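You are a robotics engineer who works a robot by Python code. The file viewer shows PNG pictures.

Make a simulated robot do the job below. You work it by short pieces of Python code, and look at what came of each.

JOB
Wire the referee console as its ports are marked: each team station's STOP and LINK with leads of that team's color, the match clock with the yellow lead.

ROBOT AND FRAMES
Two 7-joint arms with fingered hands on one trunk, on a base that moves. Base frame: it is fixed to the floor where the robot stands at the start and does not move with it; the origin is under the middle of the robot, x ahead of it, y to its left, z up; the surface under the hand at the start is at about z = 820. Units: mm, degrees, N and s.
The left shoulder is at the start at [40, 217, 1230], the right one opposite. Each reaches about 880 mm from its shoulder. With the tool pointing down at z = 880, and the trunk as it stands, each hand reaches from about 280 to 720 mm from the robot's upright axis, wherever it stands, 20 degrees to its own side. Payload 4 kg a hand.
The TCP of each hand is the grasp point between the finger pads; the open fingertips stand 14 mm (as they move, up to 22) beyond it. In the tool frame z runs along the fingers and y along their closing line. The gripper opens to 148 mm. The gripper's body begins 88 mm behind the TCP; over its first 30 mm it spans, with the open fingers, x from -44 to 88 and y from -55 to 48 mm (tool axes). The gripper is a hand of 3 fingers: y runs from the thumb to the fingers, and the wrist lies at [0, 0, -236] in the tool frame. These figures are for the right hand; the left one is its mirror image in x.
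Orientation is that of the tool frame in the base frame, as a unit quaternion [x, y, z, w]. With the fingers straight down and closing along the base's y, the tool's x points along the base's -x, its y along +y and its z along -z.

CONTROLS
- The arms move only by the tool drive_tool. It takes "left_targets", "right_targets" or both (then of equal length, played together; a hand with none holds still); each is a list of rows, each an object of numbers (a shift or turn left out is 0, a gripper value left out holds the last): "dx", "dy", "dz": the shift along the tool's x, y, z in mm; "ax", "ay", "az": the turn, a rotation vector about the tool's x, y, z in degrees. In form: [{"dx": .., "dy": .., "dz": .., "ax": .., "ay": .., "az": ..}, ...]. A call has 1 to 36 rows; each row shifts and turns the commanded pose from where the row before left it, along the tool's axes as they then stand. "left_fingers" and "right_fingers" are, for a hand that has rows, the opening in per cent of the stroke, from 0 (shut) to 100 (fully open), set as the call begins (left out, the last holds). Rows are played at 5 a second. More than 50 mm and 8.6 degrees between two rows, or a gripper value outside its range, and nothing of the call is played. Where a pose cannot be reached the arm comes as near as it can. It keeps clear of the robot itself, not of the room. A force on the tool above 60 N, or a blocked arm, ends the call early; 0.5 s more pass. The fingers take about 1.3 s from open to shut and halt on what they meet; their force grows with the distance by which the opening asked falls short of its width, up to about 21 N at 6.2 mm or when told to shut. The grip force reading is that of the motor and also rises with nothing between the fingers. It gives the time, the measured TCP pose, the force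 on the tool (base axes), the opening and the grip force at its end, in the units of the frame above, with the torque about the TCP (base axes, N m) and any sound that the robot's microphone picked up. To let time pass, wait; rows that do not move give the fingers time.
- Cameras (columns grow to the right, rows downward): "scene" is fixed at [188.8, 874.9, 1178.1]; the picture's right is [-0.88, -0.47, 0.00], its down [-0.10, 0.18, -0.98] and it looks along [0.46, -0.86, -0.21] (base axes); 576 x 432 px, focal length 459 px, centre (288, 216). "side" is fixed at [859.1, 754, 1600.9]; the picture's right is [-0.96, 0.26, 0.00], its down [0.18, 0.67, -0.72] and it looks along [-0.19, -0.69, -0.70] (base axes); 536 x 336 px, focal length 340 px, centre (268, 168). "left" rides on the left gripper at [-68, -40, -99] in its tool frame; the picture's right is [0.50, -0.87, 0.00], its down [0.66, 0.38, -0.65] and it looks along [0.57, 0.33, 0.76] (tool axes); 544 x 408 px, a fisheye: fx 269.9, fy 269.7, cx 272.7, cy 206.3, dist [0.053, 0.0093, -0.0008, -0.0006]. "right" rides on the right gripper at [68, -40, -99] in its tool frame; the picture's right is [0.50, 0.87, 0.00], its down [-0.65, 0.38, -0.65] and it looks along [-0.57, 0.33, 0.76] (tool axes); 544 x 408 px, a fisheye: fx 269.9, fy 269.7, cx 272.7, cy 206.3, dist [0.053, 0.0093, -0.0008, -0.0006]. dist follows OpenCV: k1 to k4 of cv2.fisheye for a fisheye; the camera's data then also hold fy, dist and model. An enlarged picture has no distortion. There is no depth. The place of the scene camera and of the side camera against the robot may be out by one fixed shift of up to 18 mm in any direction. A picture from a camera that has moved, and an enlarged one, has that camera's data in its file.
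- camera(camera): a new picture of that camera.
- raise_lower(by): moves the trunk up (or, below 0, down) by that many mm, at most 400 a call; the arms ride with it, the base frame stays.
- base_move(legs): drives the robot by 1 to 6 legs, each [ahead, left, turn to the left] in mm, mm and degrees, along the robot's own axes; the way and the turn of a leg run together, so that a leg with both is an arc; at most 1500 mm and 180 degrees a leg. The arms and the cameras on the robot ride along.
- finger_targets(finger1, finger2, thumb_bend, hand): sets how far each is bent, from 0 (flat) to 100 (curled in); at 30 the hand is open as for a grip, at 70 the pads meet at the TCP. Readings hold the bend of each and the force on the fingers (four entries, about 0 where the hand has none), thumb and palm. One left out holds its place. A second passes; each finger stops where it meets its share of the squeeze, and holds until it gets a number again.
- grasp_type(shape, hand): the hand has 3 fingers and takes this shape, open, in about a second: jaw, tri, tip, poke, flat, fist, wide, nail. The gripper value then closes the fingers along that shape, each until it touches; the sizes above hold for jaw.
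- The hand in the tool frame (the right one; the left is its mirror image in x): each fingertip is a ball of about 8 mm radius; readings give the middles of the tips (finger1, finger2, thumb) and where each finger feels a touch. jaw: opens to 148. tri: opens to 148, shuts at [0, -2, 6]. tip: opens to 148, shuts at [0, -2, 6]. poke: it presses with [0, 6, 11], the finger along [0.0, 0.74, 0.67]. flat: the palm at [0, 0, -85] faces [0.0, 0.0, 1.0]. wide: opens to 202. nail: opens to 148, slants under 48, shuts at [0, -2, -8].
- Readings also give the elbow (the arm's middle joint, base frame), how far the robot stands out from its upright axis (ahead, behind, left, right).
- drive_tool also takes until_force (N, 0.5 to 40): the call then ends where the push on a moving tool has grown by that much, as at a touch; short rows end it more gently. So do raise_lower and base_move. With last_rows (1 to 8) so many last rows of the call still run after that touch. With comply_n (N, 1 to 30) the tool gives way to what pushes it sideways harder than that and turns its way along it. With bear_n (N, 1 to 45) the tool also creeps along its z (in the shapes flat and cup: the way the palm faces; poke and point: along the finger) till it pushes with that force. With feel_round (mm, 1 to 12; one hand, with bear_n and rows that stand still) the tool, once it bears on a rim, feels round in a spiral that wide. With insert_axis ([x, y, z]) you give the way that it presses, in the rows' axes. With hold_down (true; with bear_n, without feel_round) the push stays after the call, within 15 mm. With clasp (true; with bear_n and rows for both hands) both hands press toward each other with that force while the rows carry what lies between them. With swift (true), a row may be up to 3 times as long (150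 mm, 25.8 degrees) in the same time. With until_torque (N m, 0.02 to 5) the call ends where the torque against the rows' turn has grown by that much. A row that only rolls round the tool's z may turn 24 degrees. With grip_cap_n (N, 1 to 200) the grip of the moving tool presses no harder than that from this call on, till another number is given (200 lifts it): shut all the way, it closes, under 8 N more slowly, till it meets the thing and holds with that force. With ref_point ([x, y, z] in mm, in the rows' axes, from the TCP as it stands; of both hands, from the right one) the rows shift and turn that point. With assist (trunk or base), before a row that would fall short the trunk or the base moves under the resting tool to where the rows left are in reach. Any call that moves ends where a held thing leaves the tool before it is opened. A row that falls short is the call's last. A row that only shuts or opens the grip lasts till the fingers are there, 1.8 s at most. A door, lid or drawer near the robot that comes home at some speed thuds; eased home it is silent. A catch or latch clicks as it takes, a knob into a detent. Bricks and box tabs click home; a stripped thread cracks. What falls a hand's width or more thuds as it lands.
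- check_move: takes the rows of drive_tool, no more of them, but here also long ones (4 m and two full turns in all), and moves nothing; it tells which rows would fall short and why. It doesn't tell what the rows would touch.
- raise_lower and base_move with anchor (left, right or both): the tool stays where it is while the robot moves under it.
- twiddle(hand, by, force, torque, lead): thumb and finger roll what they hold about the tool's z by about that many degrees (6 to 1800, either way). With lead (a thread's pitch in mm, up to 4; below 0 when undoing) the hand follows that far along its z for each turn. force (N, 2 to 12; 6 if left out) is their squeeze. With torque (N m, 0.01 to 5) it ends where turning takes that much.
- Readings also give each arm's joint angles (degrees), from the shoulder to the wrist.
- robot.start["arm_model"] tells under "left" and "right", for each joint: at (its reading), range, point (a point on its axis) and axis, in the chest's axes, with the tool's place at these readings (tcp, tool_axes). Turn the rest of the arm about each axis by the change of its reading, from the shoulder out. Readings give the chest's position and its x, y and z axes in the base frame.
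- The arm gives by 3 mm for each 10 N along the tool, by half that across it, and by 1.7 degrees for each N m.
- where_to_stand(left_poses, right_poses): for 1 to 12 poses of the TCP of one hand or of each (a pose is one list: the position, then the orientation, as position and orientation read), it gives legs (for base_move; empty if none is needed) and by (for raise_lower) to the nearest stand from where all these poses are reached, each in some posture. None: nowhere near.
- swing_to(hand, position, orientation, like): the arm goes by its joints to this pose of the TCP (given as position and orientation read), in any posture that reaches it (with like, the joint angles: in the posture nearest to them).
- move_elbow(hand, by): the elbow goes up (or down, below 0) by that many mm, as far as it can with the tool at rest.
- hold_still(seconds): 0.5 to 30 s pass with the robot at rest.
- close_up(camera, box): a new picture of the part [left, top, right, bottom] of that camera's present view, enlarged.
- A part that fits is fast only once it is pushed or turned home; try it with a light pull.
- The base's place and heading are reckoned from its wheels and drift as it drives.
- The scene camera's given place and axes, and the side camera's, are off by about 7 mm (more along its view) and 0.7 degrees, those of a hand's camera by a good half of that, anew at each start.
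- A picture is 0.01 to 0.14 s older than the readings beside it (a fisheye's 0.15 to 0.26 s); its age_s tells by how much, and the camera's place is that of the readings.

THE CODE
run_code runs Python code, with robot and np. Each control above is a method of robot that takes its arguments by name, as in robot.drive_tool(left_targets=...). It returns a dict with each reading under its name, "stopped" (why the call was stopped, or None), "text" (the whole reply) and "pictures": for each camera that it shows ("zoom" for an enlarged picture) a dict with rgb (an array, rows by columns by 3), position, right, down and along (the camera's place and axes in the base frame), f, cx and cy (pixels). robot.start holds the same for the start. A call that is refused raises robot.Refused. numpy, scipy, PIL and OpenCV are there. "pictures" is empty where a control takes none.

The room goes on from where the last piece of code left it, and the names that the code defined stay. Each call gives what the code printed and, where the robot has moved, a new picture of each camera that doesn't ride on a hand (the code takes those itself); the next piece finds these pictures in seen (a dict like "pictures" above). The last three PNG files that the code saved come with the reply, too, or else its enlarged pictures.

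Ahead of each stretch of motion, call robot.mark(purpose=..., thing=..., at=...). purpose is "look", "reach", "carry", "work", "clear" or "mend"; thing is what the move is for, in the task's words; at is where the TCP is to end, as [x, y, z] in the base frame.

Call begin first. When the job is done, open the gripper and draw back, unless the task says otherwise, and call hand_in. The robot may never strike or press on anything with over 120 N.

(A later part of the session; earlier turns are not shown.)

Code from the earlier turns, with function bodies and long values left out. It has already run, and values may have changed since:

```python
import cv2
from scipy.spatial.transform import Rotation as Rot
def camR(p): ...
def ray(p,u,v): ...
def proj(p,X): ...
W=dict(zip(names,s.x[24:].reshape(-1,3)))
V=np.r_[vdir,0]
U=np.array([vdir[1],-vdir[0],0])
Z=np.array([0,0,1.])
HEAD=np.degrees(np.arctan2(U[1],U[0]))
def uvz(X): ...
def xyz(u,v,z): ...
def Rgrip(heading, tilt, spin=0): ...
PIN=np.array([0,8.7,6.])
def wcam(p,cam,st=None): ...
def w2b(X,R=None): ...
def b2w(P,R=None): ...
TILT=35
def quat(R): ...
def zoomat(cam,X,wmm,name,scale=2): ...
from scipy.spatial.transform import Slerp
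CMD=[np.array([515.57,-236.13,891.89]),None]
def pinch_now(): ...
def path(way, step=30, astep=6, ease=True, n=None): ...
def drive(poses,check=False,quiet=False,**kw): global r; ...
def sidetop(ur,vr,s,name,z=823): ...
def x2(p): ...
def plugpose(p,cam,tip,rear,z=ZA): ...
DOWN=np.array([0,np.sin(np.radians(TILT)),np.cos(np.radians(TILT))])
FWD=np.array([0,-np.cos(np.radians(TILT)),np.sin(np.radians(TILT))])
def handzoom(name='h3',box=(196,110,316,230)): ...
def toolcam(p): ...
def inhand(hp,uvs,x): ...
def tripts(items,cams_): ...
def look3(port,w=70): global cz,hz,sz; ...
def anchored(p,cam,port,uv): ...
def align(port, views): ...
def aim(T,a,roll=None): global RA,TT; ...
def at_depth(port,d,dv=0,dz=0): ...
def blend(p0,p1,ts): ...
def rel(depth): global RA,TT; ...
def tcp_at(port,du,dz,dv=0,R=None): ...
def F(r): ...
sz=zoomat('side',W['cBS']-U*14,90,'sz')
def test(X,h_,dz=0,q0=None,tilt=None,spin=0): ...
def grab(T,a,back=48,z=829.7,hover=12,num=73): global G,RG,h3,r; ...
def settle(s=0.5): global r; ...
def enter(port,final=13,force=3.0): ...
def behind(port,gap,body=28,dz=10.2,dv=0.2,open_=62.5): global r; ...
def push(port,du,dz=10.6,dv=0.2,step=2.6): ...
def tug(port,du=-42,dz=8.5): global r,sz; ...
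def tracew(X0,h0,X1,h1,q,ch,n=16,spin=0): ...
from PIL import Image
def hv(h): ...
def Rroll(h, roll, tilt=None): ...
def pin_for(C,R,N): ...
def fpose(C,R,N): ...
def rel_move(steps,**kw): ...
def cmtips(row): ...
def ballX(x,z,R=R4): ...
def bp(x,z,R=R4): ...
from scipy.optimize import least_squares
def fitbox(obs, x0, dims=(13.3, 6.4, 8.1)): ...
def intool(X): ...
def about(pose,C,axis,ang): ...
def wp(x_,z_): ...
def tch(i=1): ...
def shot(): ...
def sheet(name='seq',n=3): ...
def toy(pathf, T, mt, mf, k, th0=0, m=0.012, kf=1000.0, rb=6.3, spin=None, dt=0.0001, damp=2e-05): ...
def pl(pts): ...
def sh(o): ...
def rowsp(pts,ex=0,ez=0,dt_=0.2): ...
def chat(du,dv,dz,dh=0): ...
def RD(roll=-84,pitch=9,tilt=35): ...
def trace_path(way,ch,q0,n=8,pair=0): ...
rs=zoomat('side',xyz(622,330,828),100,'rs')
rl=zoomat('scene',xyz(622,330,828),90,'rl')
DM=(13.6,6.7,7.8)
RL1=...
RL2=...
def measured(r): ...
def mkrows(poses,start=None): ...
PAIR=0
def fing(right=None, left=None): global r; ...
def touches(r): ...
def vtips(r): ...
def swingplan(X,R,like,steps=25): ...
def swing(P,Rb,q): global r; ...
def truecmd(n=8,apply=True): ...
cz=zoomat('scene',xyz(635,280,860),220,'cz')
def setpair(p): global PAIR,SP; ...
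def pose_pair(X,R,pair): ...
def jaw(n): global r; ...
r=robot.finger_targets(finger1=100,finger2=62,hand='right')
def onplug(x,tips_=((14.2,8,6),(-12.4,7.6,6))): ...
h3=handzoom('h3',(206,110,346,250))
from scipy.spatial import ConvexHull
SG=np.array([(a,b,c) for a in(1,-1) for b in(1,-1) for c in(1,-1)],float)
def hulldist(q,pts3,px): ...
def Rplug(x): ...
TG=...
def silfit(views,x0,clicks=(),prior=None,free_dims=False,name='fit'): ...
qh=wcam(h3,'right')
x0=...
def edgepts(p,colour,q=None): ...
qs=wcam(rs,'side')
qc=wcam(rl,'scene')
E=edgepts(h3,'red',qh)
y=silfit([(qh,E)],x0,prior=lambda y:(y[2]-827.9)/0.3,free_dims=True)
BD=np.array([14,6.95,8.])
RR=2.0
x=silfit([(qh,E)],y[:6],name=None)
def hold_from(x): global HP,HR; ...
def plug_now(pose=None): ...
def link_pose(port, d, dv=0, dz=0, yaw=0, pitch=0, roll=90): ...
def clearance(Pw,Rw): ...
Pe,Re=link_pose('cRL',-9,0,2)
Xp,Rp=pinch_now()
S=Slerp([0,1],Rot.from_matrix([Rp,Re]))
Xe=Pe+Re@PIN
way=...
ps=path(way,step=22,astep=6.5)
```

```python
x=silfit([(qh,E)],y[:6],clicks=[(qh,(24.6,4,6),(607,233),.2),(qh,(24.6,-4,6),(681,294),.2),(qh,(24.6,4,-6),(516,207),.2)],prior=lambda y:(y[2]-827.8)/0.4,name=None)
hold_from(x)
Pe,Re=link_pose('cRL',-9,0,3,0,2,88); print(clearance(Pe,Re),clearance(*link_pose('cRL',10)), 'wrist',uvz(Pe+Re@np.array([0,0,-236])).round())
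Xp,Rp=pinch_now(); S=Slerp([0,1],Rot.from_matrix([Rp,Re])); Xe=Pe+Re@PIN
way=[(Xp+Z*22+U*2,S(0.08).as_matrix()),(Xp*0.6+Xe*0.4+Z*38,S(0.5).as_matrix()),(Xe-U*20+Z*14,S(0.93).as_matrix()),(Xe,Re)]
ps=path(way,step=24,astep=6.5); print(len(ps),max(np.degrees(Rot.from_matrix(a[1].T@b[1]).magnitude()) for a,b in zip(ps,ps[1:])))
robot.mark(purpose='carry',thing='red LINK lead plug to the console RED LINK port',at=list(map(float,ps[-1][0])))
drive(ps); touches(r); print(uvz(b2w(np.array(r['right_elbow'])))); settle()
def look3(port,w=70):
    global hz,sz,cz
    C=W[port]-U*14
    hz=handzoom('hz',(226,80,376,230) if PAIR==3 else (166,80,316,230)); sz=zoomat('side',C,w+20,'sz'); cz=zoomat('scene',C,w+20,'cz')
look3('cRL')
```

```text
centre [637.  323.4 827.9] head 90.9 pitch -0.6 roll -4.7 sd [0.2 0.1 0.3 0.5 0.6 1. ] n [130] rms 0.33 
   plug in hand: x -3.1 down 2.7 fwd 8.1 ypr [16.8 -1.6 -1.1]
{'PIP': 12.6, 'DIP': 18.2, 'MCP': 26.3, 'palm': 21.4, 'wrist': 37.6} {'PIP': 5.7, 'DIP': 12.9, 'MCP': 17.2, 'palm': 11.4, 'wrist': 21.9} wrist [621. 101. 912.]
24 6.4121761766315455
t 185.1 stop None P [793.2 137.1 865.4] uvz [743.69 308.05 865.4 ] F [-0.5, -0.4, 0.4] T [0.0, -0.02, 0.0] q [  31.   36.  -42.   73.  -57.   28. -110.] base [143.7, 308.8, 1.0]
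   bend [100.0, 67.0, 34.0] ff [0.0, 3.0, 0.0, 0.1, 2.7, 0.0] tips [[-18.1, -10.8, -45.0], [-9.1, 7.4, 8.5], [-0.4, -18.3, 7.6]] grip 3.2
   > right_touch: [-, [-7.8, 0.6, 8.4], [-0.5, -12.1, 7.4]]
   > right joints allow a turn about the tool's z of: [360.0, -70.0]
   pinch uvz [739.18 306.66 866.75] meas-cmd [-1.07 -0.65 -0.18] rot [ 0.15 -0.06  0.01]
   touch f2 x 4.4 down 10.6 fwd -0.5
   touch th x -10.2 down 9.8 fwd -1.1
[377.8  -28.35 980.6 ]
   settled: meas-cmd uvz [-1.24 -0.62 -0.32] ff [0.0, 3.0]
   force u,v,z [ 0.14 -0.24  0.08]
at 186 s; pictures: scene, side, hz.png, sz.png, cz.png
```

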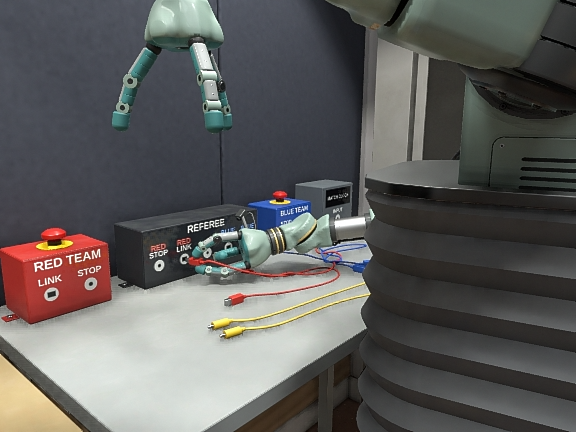

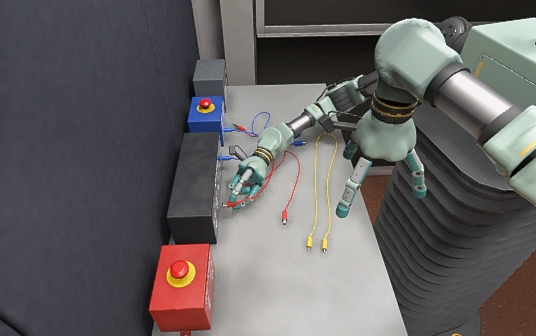

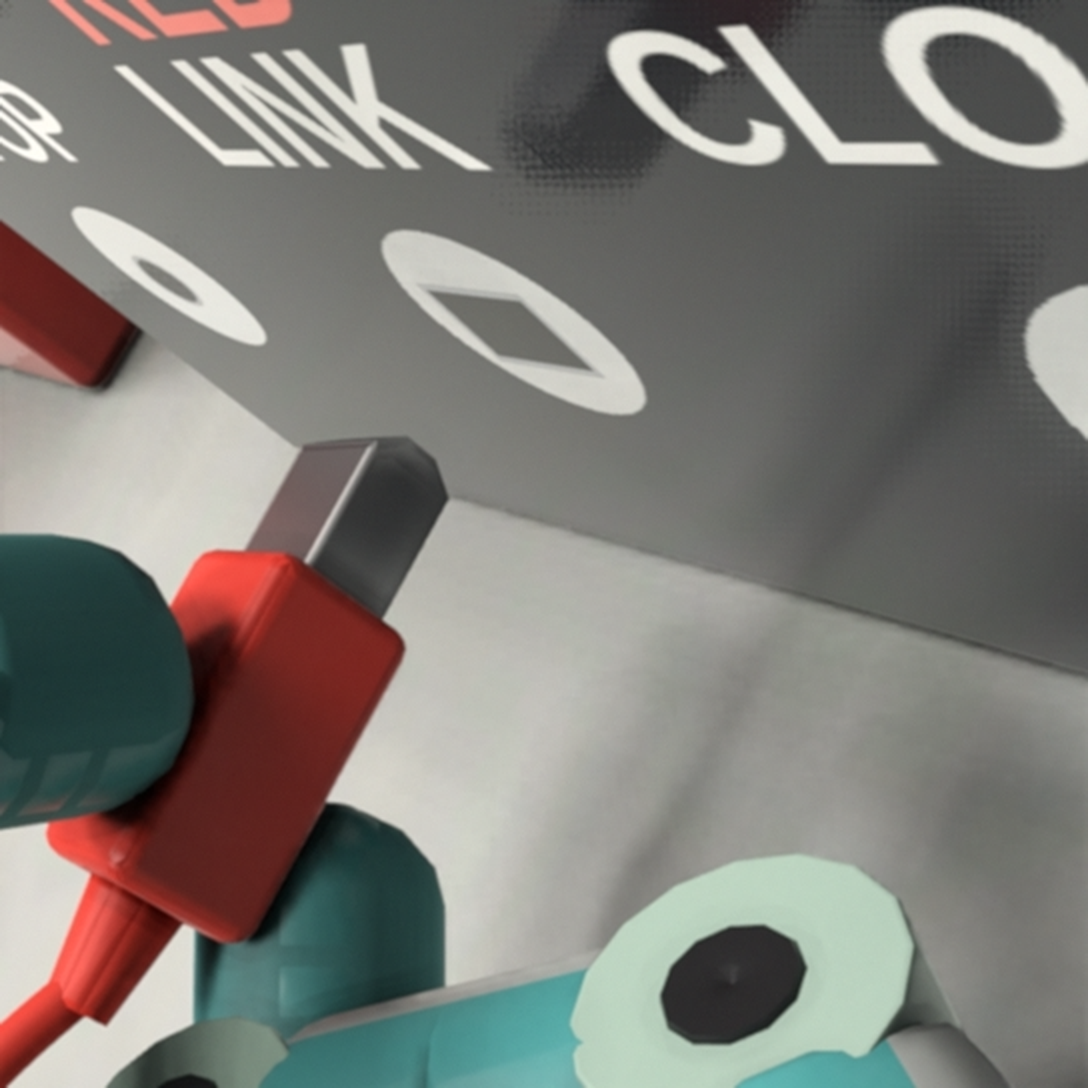

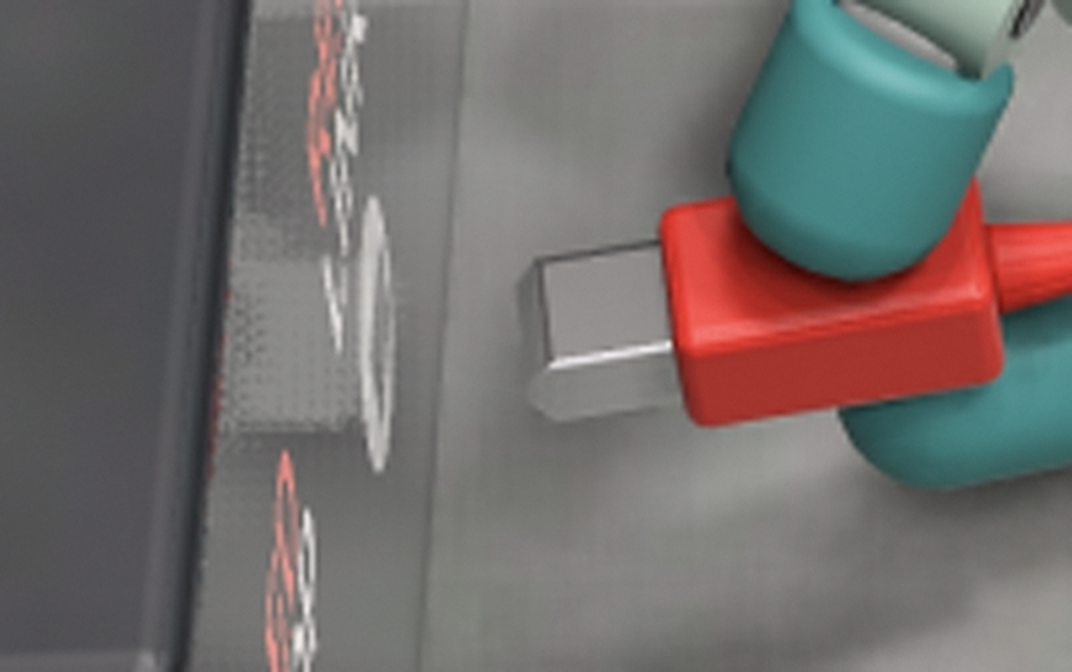

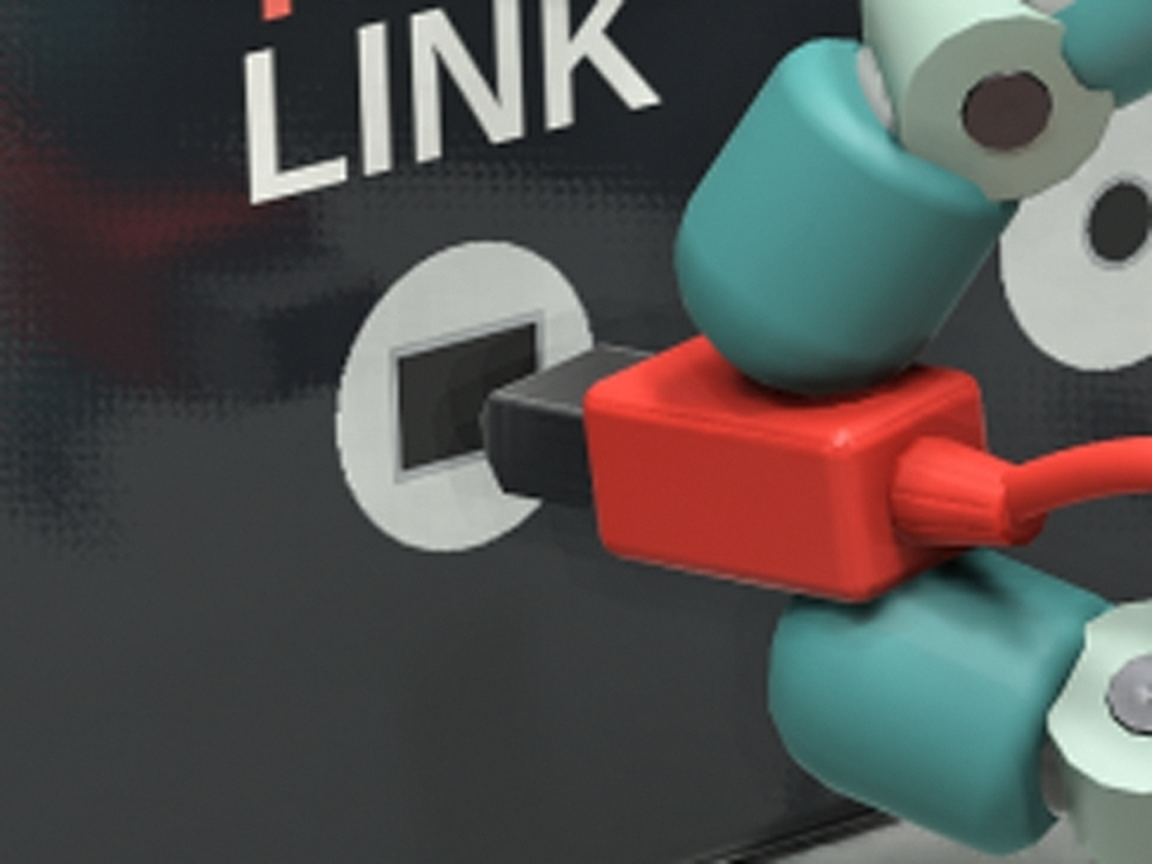

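```python
def views3(port,pp,colour):
    out=[]
    for p_,c,uv in zip((hz,sz,cz),('right','side','scene'),pp):
        if uv is None: continue
        q_=anchored(p_,c,port,uv); out.append((q_,edgepts(p_,colour,q_)))
    return out
def relport(x,port):
    T=xyz(*x[:3])+Rplug(x)@np.array([26.5,0,0]); print('   tip - port uvz',uvz(T-W[port]).round(2)); return T
vs=views3('cRL',[(511,328),(376,335),(468,396)],'red')
qh,qs,qc=[v[0] for v in vs]
clk=[(qh,(24.6,4,6),(374,444),.2),(qh,(24.6,-4,6),(449,497),.2),(qh,(24.6,4,-6),(303,447),.2),
     (qs,(24.6,4,-6),(553,365),.3),(qs,(24.6,4,6),(538,259),.3),(qc,(24.6,4,-6),(494,400),.3),(qc,(24.6,-4,-6),(503,491),.3),(qc,(24.6,4,6),(597,344),.3)]
xn=plug_now(); print(xn.round(1))
def clickfit(x0,clk):
    s=least_squares(lambda y:np.concatenate([np.cross(xyz(*y[:3])+Rplug(y)@np.array(pt,float)-ray(q,*px)[0],ray(q,*px)[1])/sg for q,pt,px,sg in clk]+[(y[3:]-x0[3:])/6]),x0); print('clickfit',s.x.round(1),np.sqrt(np.mean(s.fun**2)).round(2)); return s.x
x1=clickfit(xn,clk)
x=silfit(vs,x1,clicks=clk); relport(x,'cRL'); hold_from(x)
```

```text
right port residual [-2.53 -0.05 -1.46]
   side port residual [ 0.04  0.38 -0.32]
   scene port residual [0.16 0.16 0.13]
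[747.4 309.8 866.9   0.    2.   88.2]
clickfit [744.9 310.3 864.9   7.3  -1.1  83.8] 0.94
centre [744.6 310.4 866.4] head 8.2 pitch 1.8 roll 83.9 sd [0.  0.  0.  0.2 0.2 0.4] n [108, 121, 152] rms 0.67 
   tip - port uvz [-13.37   3.72   2.33]
   plug in hand: x -1.7 down 3.3 fwd 5.6 ypr [17.1  6.5 -5.7]
at 186 s; pictures: fit.png
```

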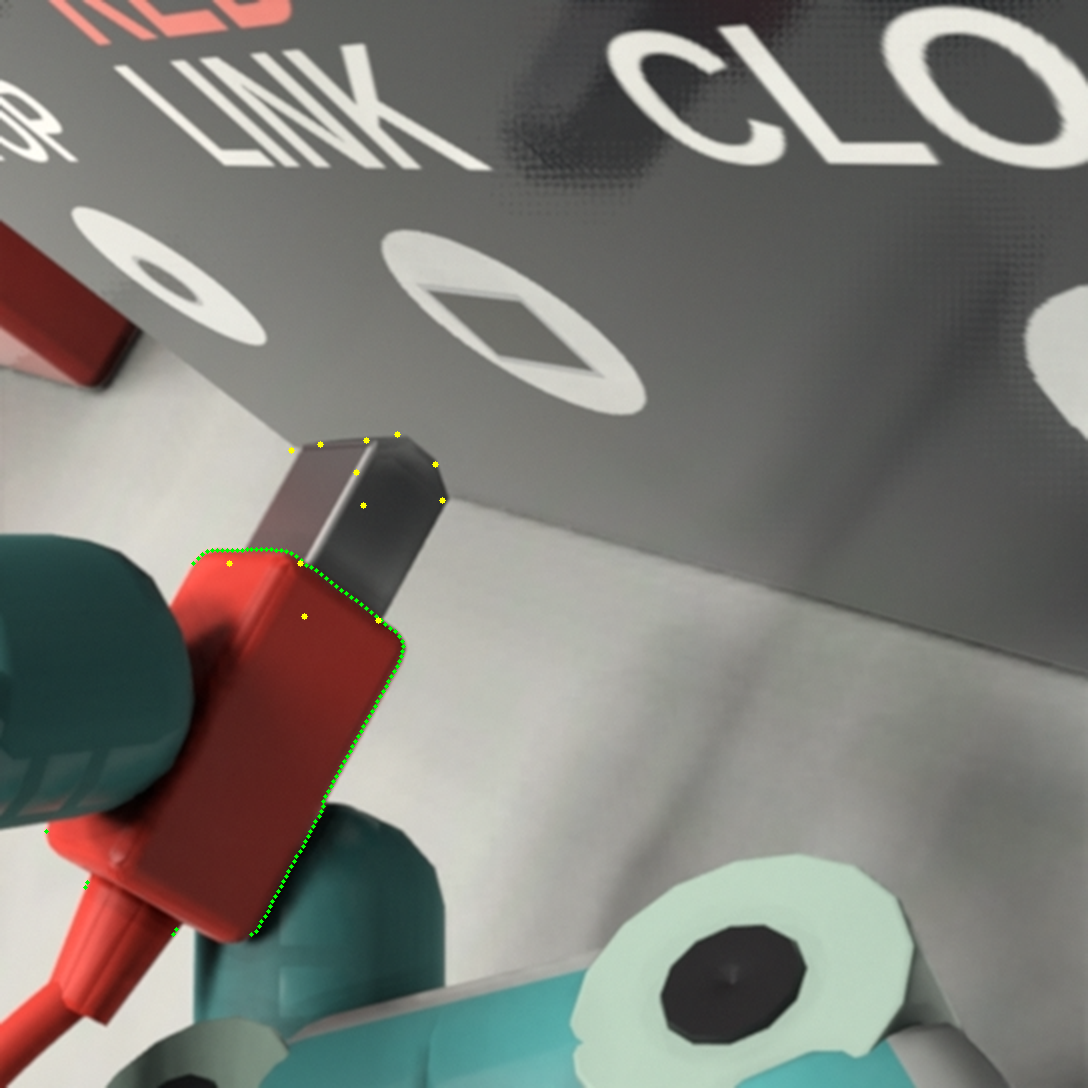

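```python
import io,contextlib
def fit3(port,pp,colour,clicks,x0=None,scan=(-3,-2,-1,0,1,2,3)):
    vs=views3(port,pp,colour); names_=[c for c,uv in zip('hsc',pp) if uv is not None]; q0=vs[0][0]; best=[]
    d=W[port]-q0['position']; d/=np.linalg.norm(d); x0=plug_now() if x0 is None else x0
    def build(s):
        q=dict(q0); q['position']=q0['position']+d*s; v=[(q,vs[0][1])]+vs[1:]; cm=dict(zip(names_,[a[0] for a in v]))
        return v,[(cm[c],pt,px,0.2 if c=='h' else 0.3) for c,pt,px in clicks]
    for s in scan:
        v,ck=build(s); buf=io.StringIO()
        with contextlib.redirect_stdout(buf): x=silfit(v,clickfit(x0,ck) if len(ck)>3 else x0,clicks=ck,name=None)
        cost=sum(np.minimum(np.abs(hulldist(q,xyz(*x[:3])+(SG*(BD-RR))@Rplug(x).T,px)-RR),0.5).__pow__(2).sum()/3 for q,px in v)+sum(np.sum(np.cross(xyz(*x[:3])+Rplug(x)@np.array(pt,float)-ray(q,*px)[0],ray(q,*px)[1])**2) for q,pt,px,_ in ck)
        best.append((cost,s,x))
    print([(s,round(c-min(b[0] for b in best),1)) for c,s,_ in best]); _,s,x=min(best,key=lambda b:b[0]); v,ck=build(s)
    x=silfit(v,x,clicks=ck); relport(x,port); hold_from(x); return x
clicks=[('h',(24.6,4,6),(374,444)),('h',(24.6,-4,6),(449,497)),('h',(24.6,4,-6),(303,447)),('s',(24.6,4,-6),(553,365)),('s',(24.6,4,6),(538,259)),('c',(24.6,4,-6),(494,400)),('c',(24.6,-4,-6),(503,491)),('c',(24.6,4,6),(597,344))]
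x=fit3('cRL',[(511,328),(376,335),(468,396)],'red',clicks,scan=(-1,0,1,2,3,4,5,6))
print(clearance(*link_pose('cRL',-3,0,0.3,0,2,89)),clearance(*link_pose('cRL',10)))
```

```text
right port residual [-2.53 -0.05 -1.46]
   side port residual [ 0.04  0.38 -0.32]
   scene port residual [0.16 0.16 0.13]
[(-1, np.float64(0.0)), (0, np.float64(1.3)), (1, np.float64(3.1)), (2, np.float64(4.6)), (3, np.float64(6.0)), (4, np.float64(6.8)), (5, np.float64(7.7)), (6, np.float64(8.8))]
centre [744.5 310.4 866.4] head 8.1 pitch 1.8 roll 84.1 sd [0.  0.  0.  0.2 0.2 0.4] n [113, 129, 152] rms 0.62 
   tip - port uvz [-13.44   3.7    2.32]
   plug in hand: x -1.7 down 3.3 fwd 5.5 ypr [17.1  6.5 -5.5]
{'PIP': 8.3, 'DIP': 15.3, 'MCP': 18.7, 'palm': 11.6, 'wrist': 18.8} {'PIP': 4.8, 'DIP': 13.1, 'MCP': 13.5, 'palm': 5.8, 'wrist': 8.9}
at 186 s; pictures: fit.png
```

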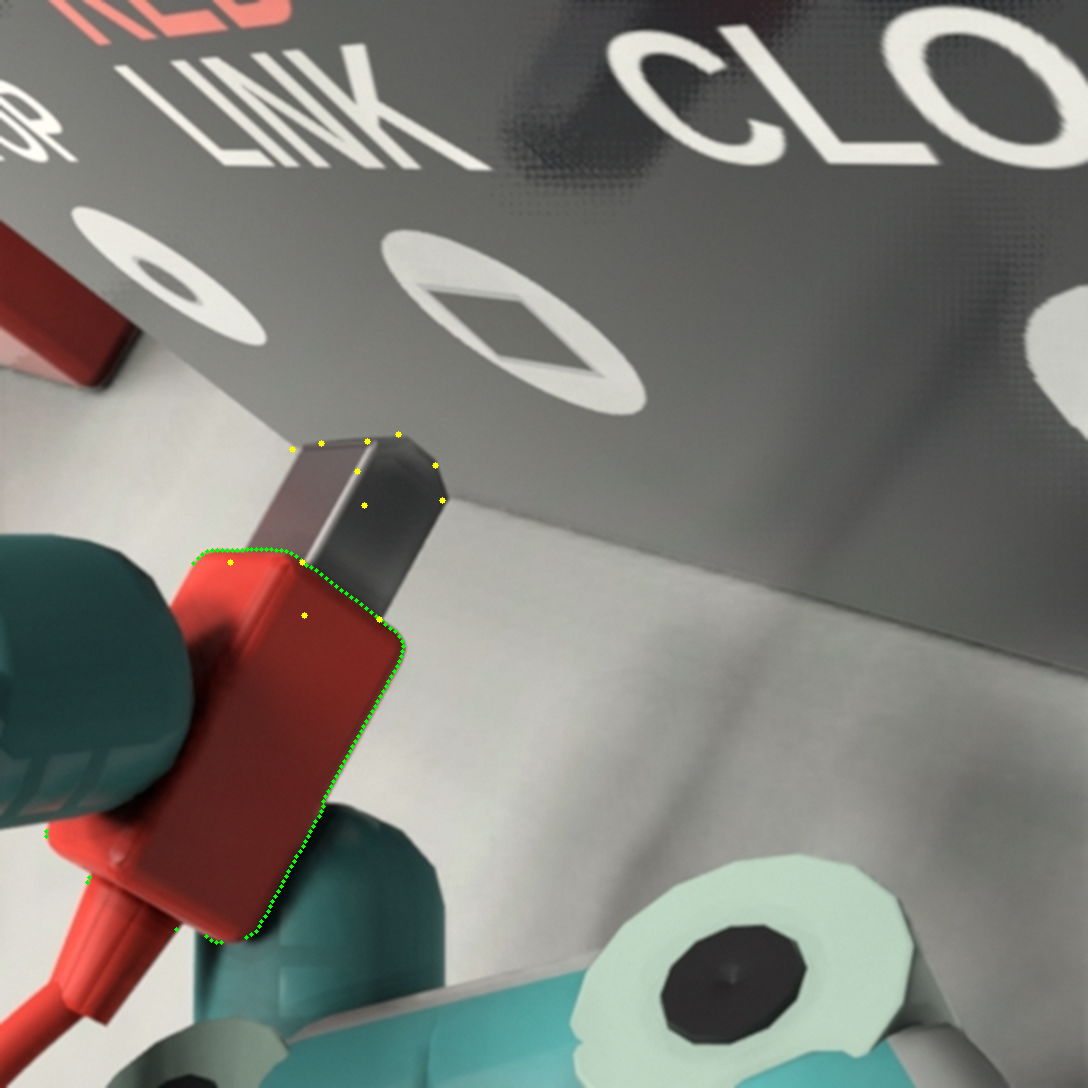

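```python
def hold_from(x):
    global HP,HR
    Pw,Rw=b2w(*CMD); HP=Rw.T@(xyz(*x[:3])-Pw); HR=Rw.T@Rplug(x)
    t=HP-PIN; print('   plug in hand: x %.1f down %.1f fwd %.1f'%(t[0],t@DOWN,t@FWD),'ypr',(Rot.from_matrix(Rgrip(0,TILT)@HR).as_euler('ZYX',degrees=True)).round(1))
hold_from(x)
def lp(*a,**k): return w2b(*link_pose(*a,**k))
drive(blend(CMD,lp('cRL',-3.5,0,0.2,-1,1.5,89.5),[.25,.65,.92,1])); settle(0.5)
look3('cRL')
```

```text
plug in hand: x -1.0 down 2.8 fwd 4.4 ypr [17.1  6.5 -5.3]
t 187.1 stop None P [802.8 136.8 863.1] uvz [753.12 309.86 863.1 ] F [0.2, -0.1, -0.1] T [-0.01, -0.02, 0.02] q [  25.   32.  -35.   74.  -54.   19. -110.] base [143.7, 308.8, 1.0]
   bend [100.0, 67.0, 34.0] ff [0.1, 2.9, 0.1, 0.0, 2.6, 0.0] tips [[-18.1, -10.8, -45.0], [-9.1, 7.4, 8.5], [-0.4, -18.3, 7.6]] grip 2.7
   > right_touch: [-, [-7.8, 1.6, 7.8], [-1.1, -11.9, 7.2]]
   > right joints allow a turn about the tool's z of: [360.0, -70.0]
   pinch uvz [750.77 308.04 865.35] meas-cmd [ 1.24 -1.    0.96] rot [-0.02 -0.16  0.02]
   settled: meas-cmd uvz [ 1.21 -0.64  0.9 ] ff [0.0, 3.0]
   force u,v,z [-0.28 -0.15 -0.07]
at 188 s; pictures: scene, side, hz.png, sz.png, cz.png
```

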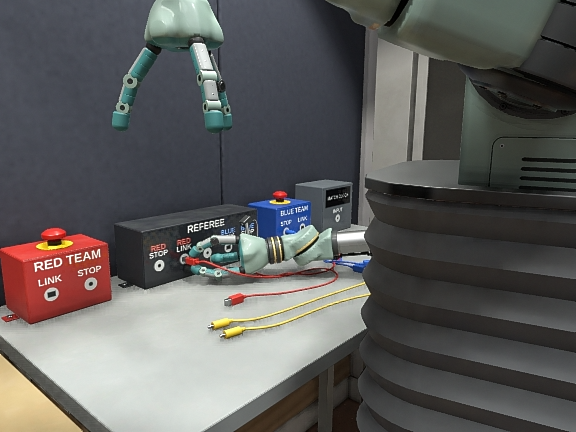

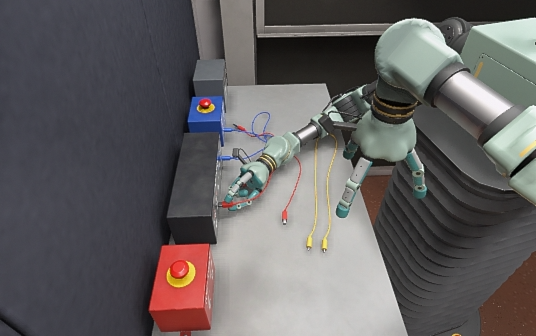

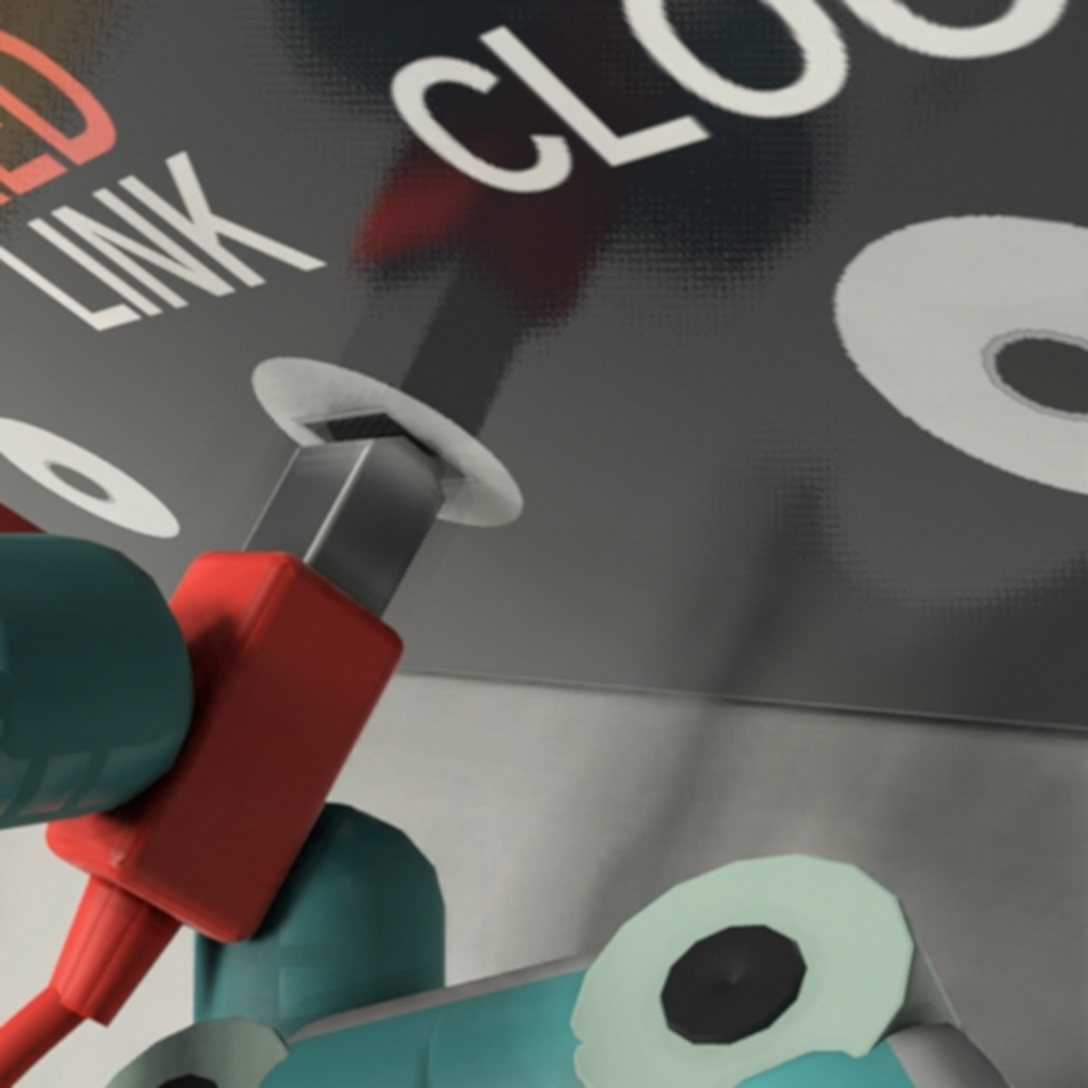

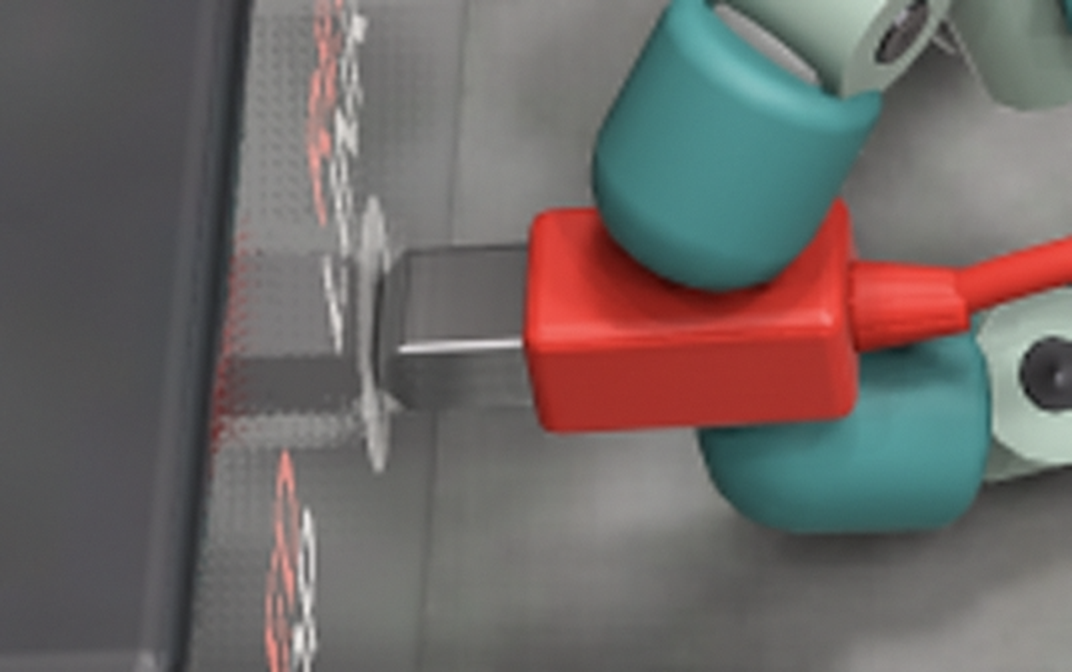

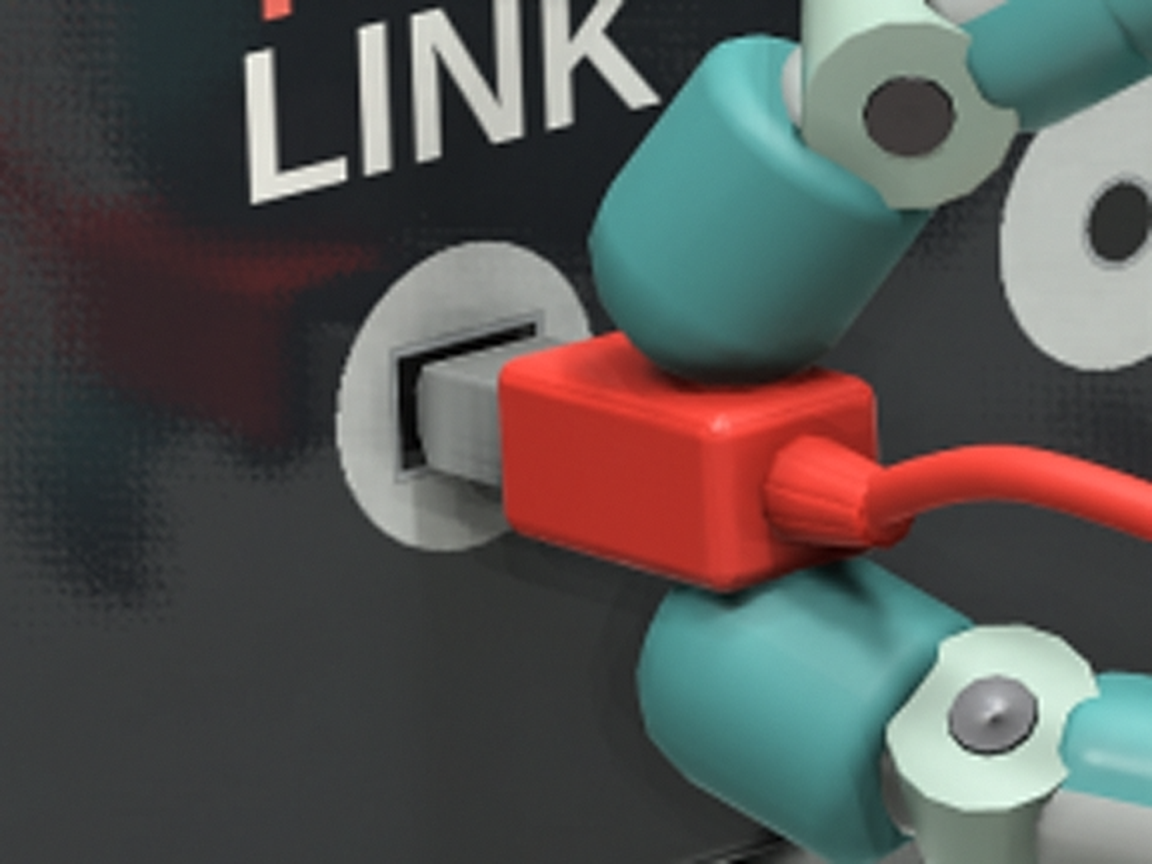

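```python
clicks=[('h',(24.6,4,6),(371,443)),('h',(24.6,-4,6),(446,496)),('h',(24.6,4,-6),(300,447)),('s',(24.6,4,-6),(401,351)),('s',(24.6,4,6),(409,250)),('c',(24.6,4,-6),(428,369)),('c',(24.6,-4,-6),(432,467)),('c',(24.6,4,6),(545,337))]
x=fit3('cRL',[(385,448),(376,335),(468,396)],'red',clicks,x0=plug_now(CMD),scan=(-3,-2,-1,0,1,2)); print(uvz(b2w(np.array(r['right_elbow']))))
```

```text
right port residual [-2.78  0.15 -1.89]
   side port residual [ 0.04  0.38 -0.32]
   scene port residual [0.16 0.16 0.13]
[(-3, np.float64(0.2)), (-2, np.float64(0.0)), (-1, np.float64(1.1)), (0, np.float64(1.9)), (1, np.float64(2.7)), (2, np.float64(3.5))]
centre [756.6 310.4 864.4] head -0.1 pitch 1.9 roll 89.5 sd [0.  0.  0.  0.2 0.1 0.4] n [133, 134, 154] rms 0.57 
   tip - port uvz [-1.07 -0.05  0.26]
   plug in hand: x -2.1 down 2.6 fwd 6.6 ypr [16.6  7.4 -5.4]
[355.75 -11.11 951.9 ]
at 188 s; pictures: fit.png
```

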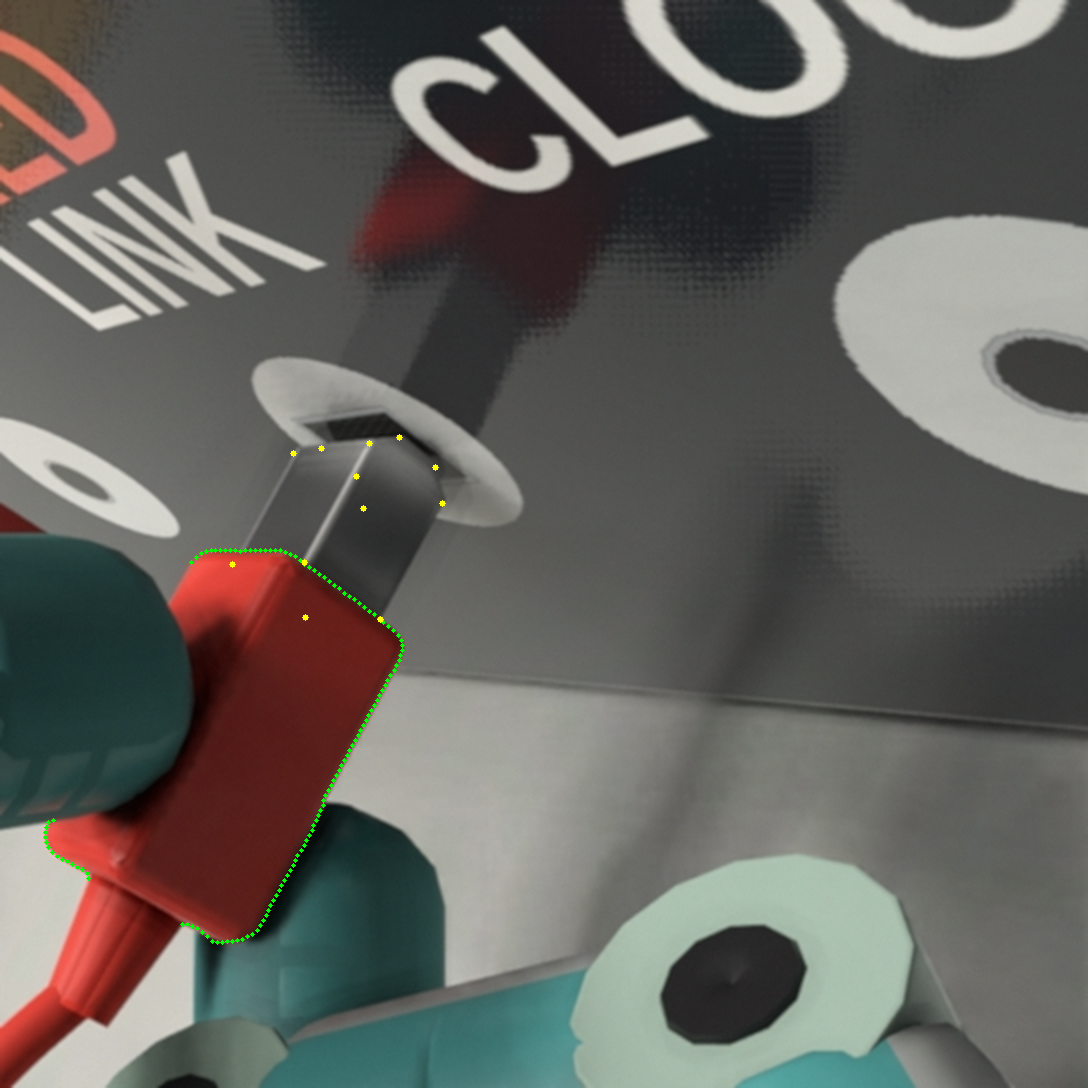

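```python
robot.mark(purpose='work',thing='red LINK plug into the console RED LINK port',at=list(map(float,lp('cRL',10)[0])))
drive([lp('cRL',d,0,dz,-0.1,p_,89.5) for d,dz,p_ in [(0.3,0.15,1.9),(1.7,0.1,1.8),(3.2,0,1.6),(5,-0.05,1.3),(7,-0.1,1.1),(9,-0.1,1.0),(10.5,-0.1,1.0)]],until_force=2.5); touches(r); F(r)
look3('cRL')
```

```text
t 189.3 stop stopped in row 6 (right hand): the force on the tool changed by as much as was asked; the commanded pose now lies on the row's line, as far along as the tool got P [806.6 137.  861.3] uvz [756.78 310.89 861.3 ] F [0.8, 0.2, 0.4] T [-0.02, 0.01, -0.02] q [  26.   30.  -33.   72.  -54.   21. -112.] base [143.8, 308.8, 1.0]
   bend [100.0, 67.0, 34.0] ff [0.0, 2.9, 0.0, 0.0, 3.0, 0.0] tips [[-18.1, -10.8, -45.0], [-9.3, 7.5, 7.8], [-0.4, -18.3, 7.6]] grip 3.0
   > right_touch: [-, [-6.7, 1.6, 8.6], [-0.8, -11.6, 8.0]]
   > right joints allow a turn about the tool's z of: [360.0, -70.0]
   > stopped in row 6 (right hand): the force on the tool changed by as much as was asked; the commanded pose now lies on the row's line, as far along as the tool got
   pinch uvz [754.67 309.   862.58] meas-cmd [-6.04  1.54 -0.9 ] rot [0.05 0.15 0.08]
   touch f2 x 4.7 down 9.9 fwd 0.8
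   touch th x -9.6 down 10.3 fwd -0.7
   force u,v,z [0.74 0.37 0.4 ]
at 189 s; pictures: scene, side, hz.png, sz.png, cz.png
```

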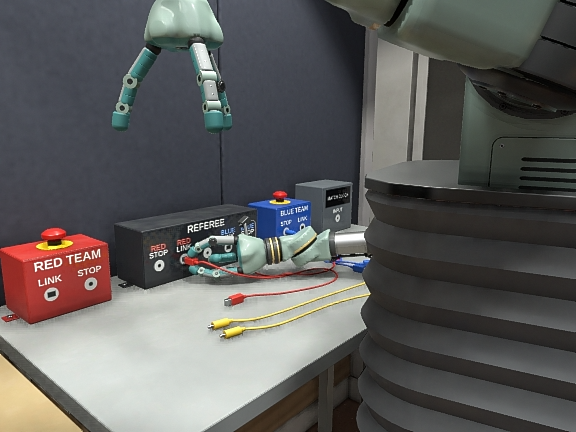

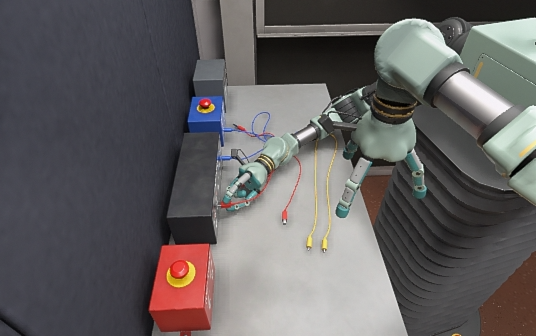

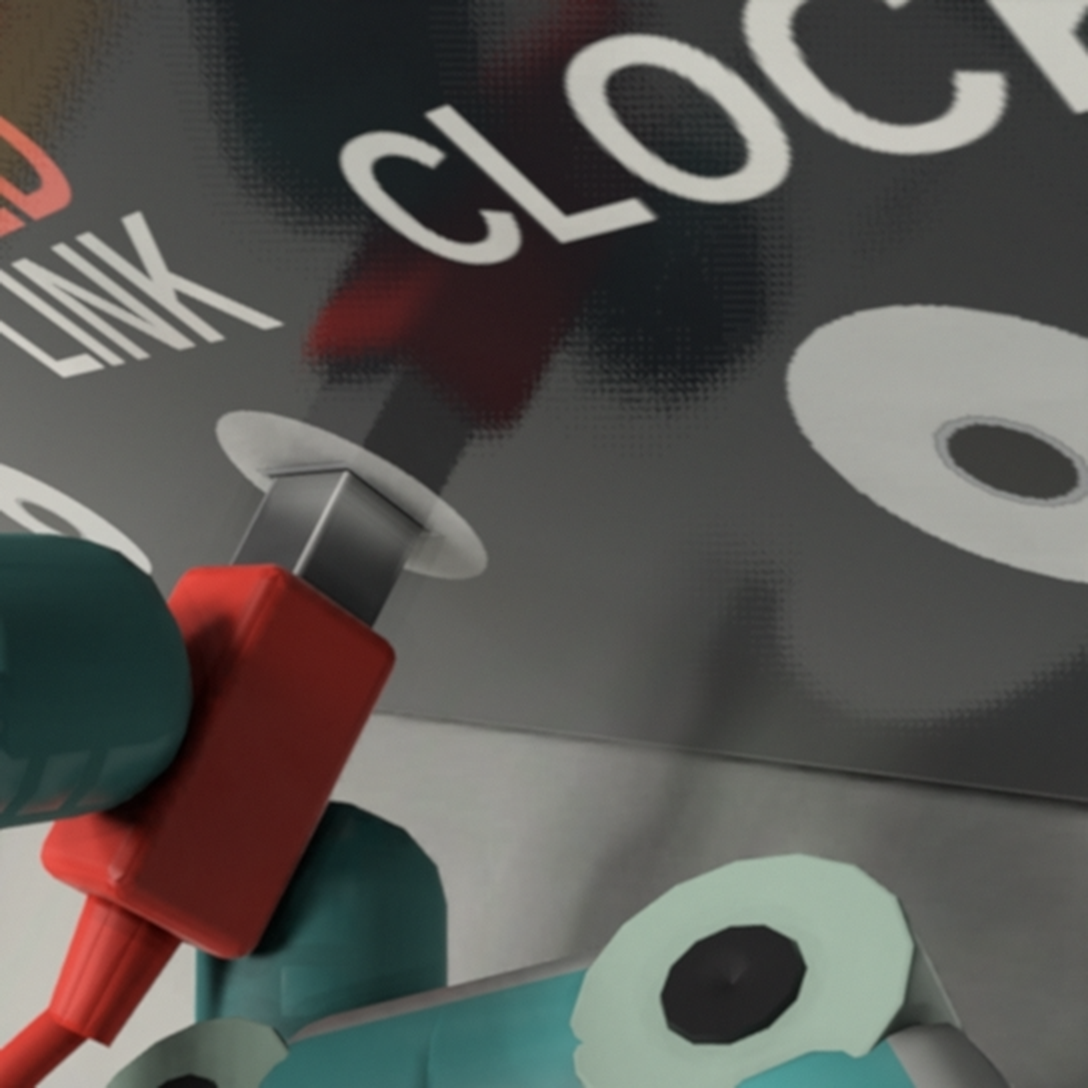

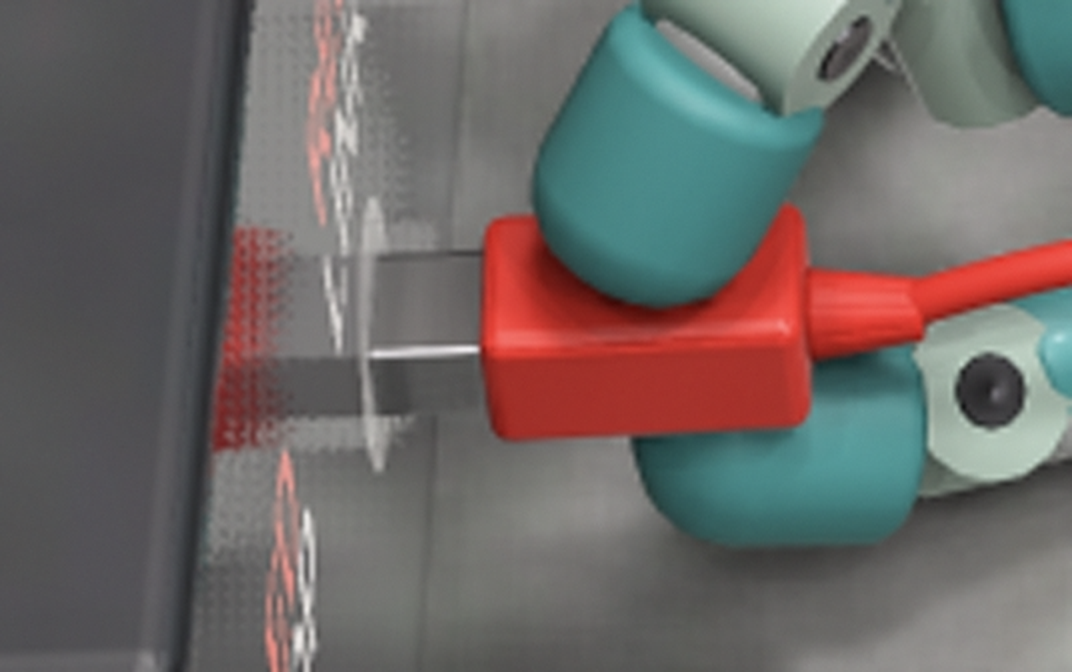

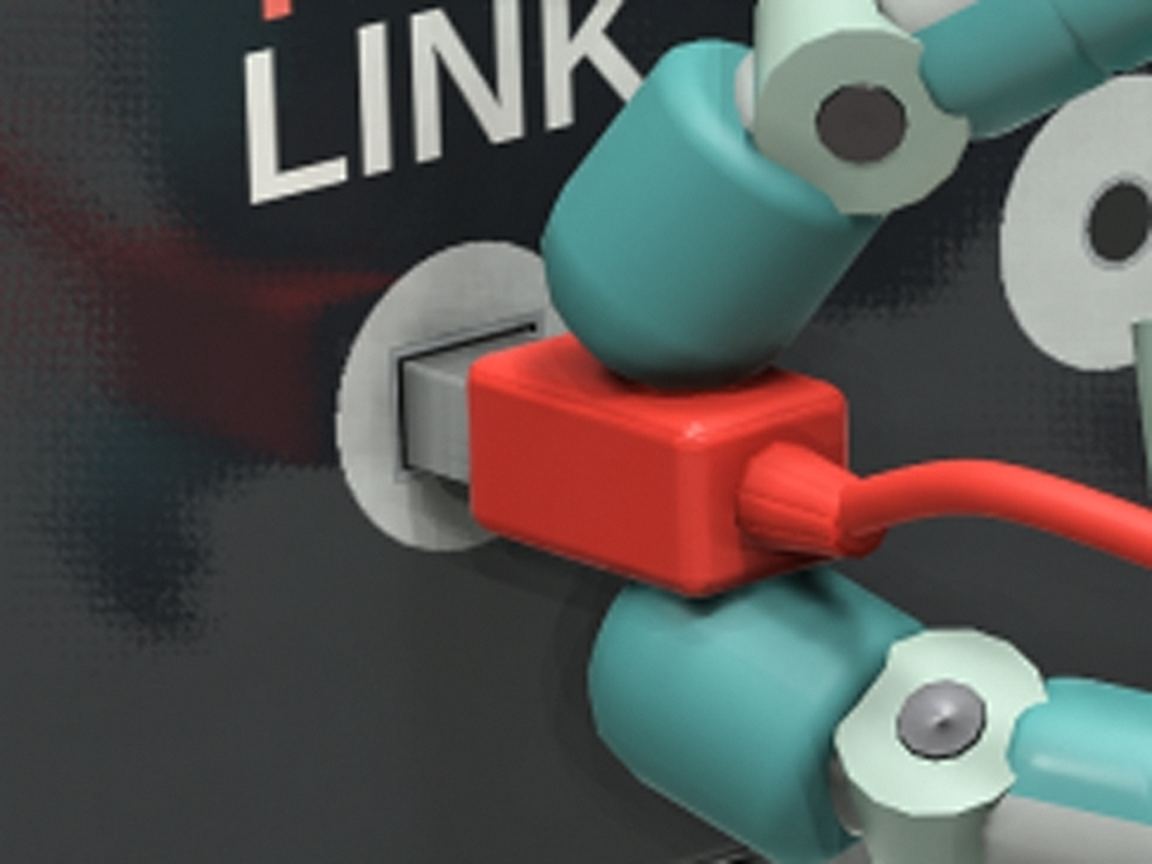

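```python
Pm=tuple(CMD); truecmd()
x0_=x.copy(); x0_[0]+=3.7; x0_[2]-=0.5
x=fit3('cRL',[(349,500),(376,335),(468,396)],'red',[],x0=x0_,scan=(-3,-2,-1,0))
```

```text
true cmd - CMD [-0.79 -0.52  1.56] sd 0.28
   right port residual [-1.39  0.15 -0.71]
   side port residual [ 0.04  0.38 -0.32]
   scene port residual [0.16 0.16 0.13]
[(-3, np.float64(0.0)), (-2, np.float64(0.5)), (-1, np.float64(1.1)), (0, np.float64(1.4))]
centre [760.7 310.2 863.4] head 1.4 pitch -0.2 roll 89.8 sd [0.  0.  0.  0.2 0.2 0.4] n [132, 133, 147] rms 0.48 
   tip - port uvz [3.   0.4  0.18]
   plug in hand: x -1.1 down 2.5 fwd 6.5 ypr [17.8  8.9 -5. ]
at 189 s; pictures: scene, side, fit.png
```

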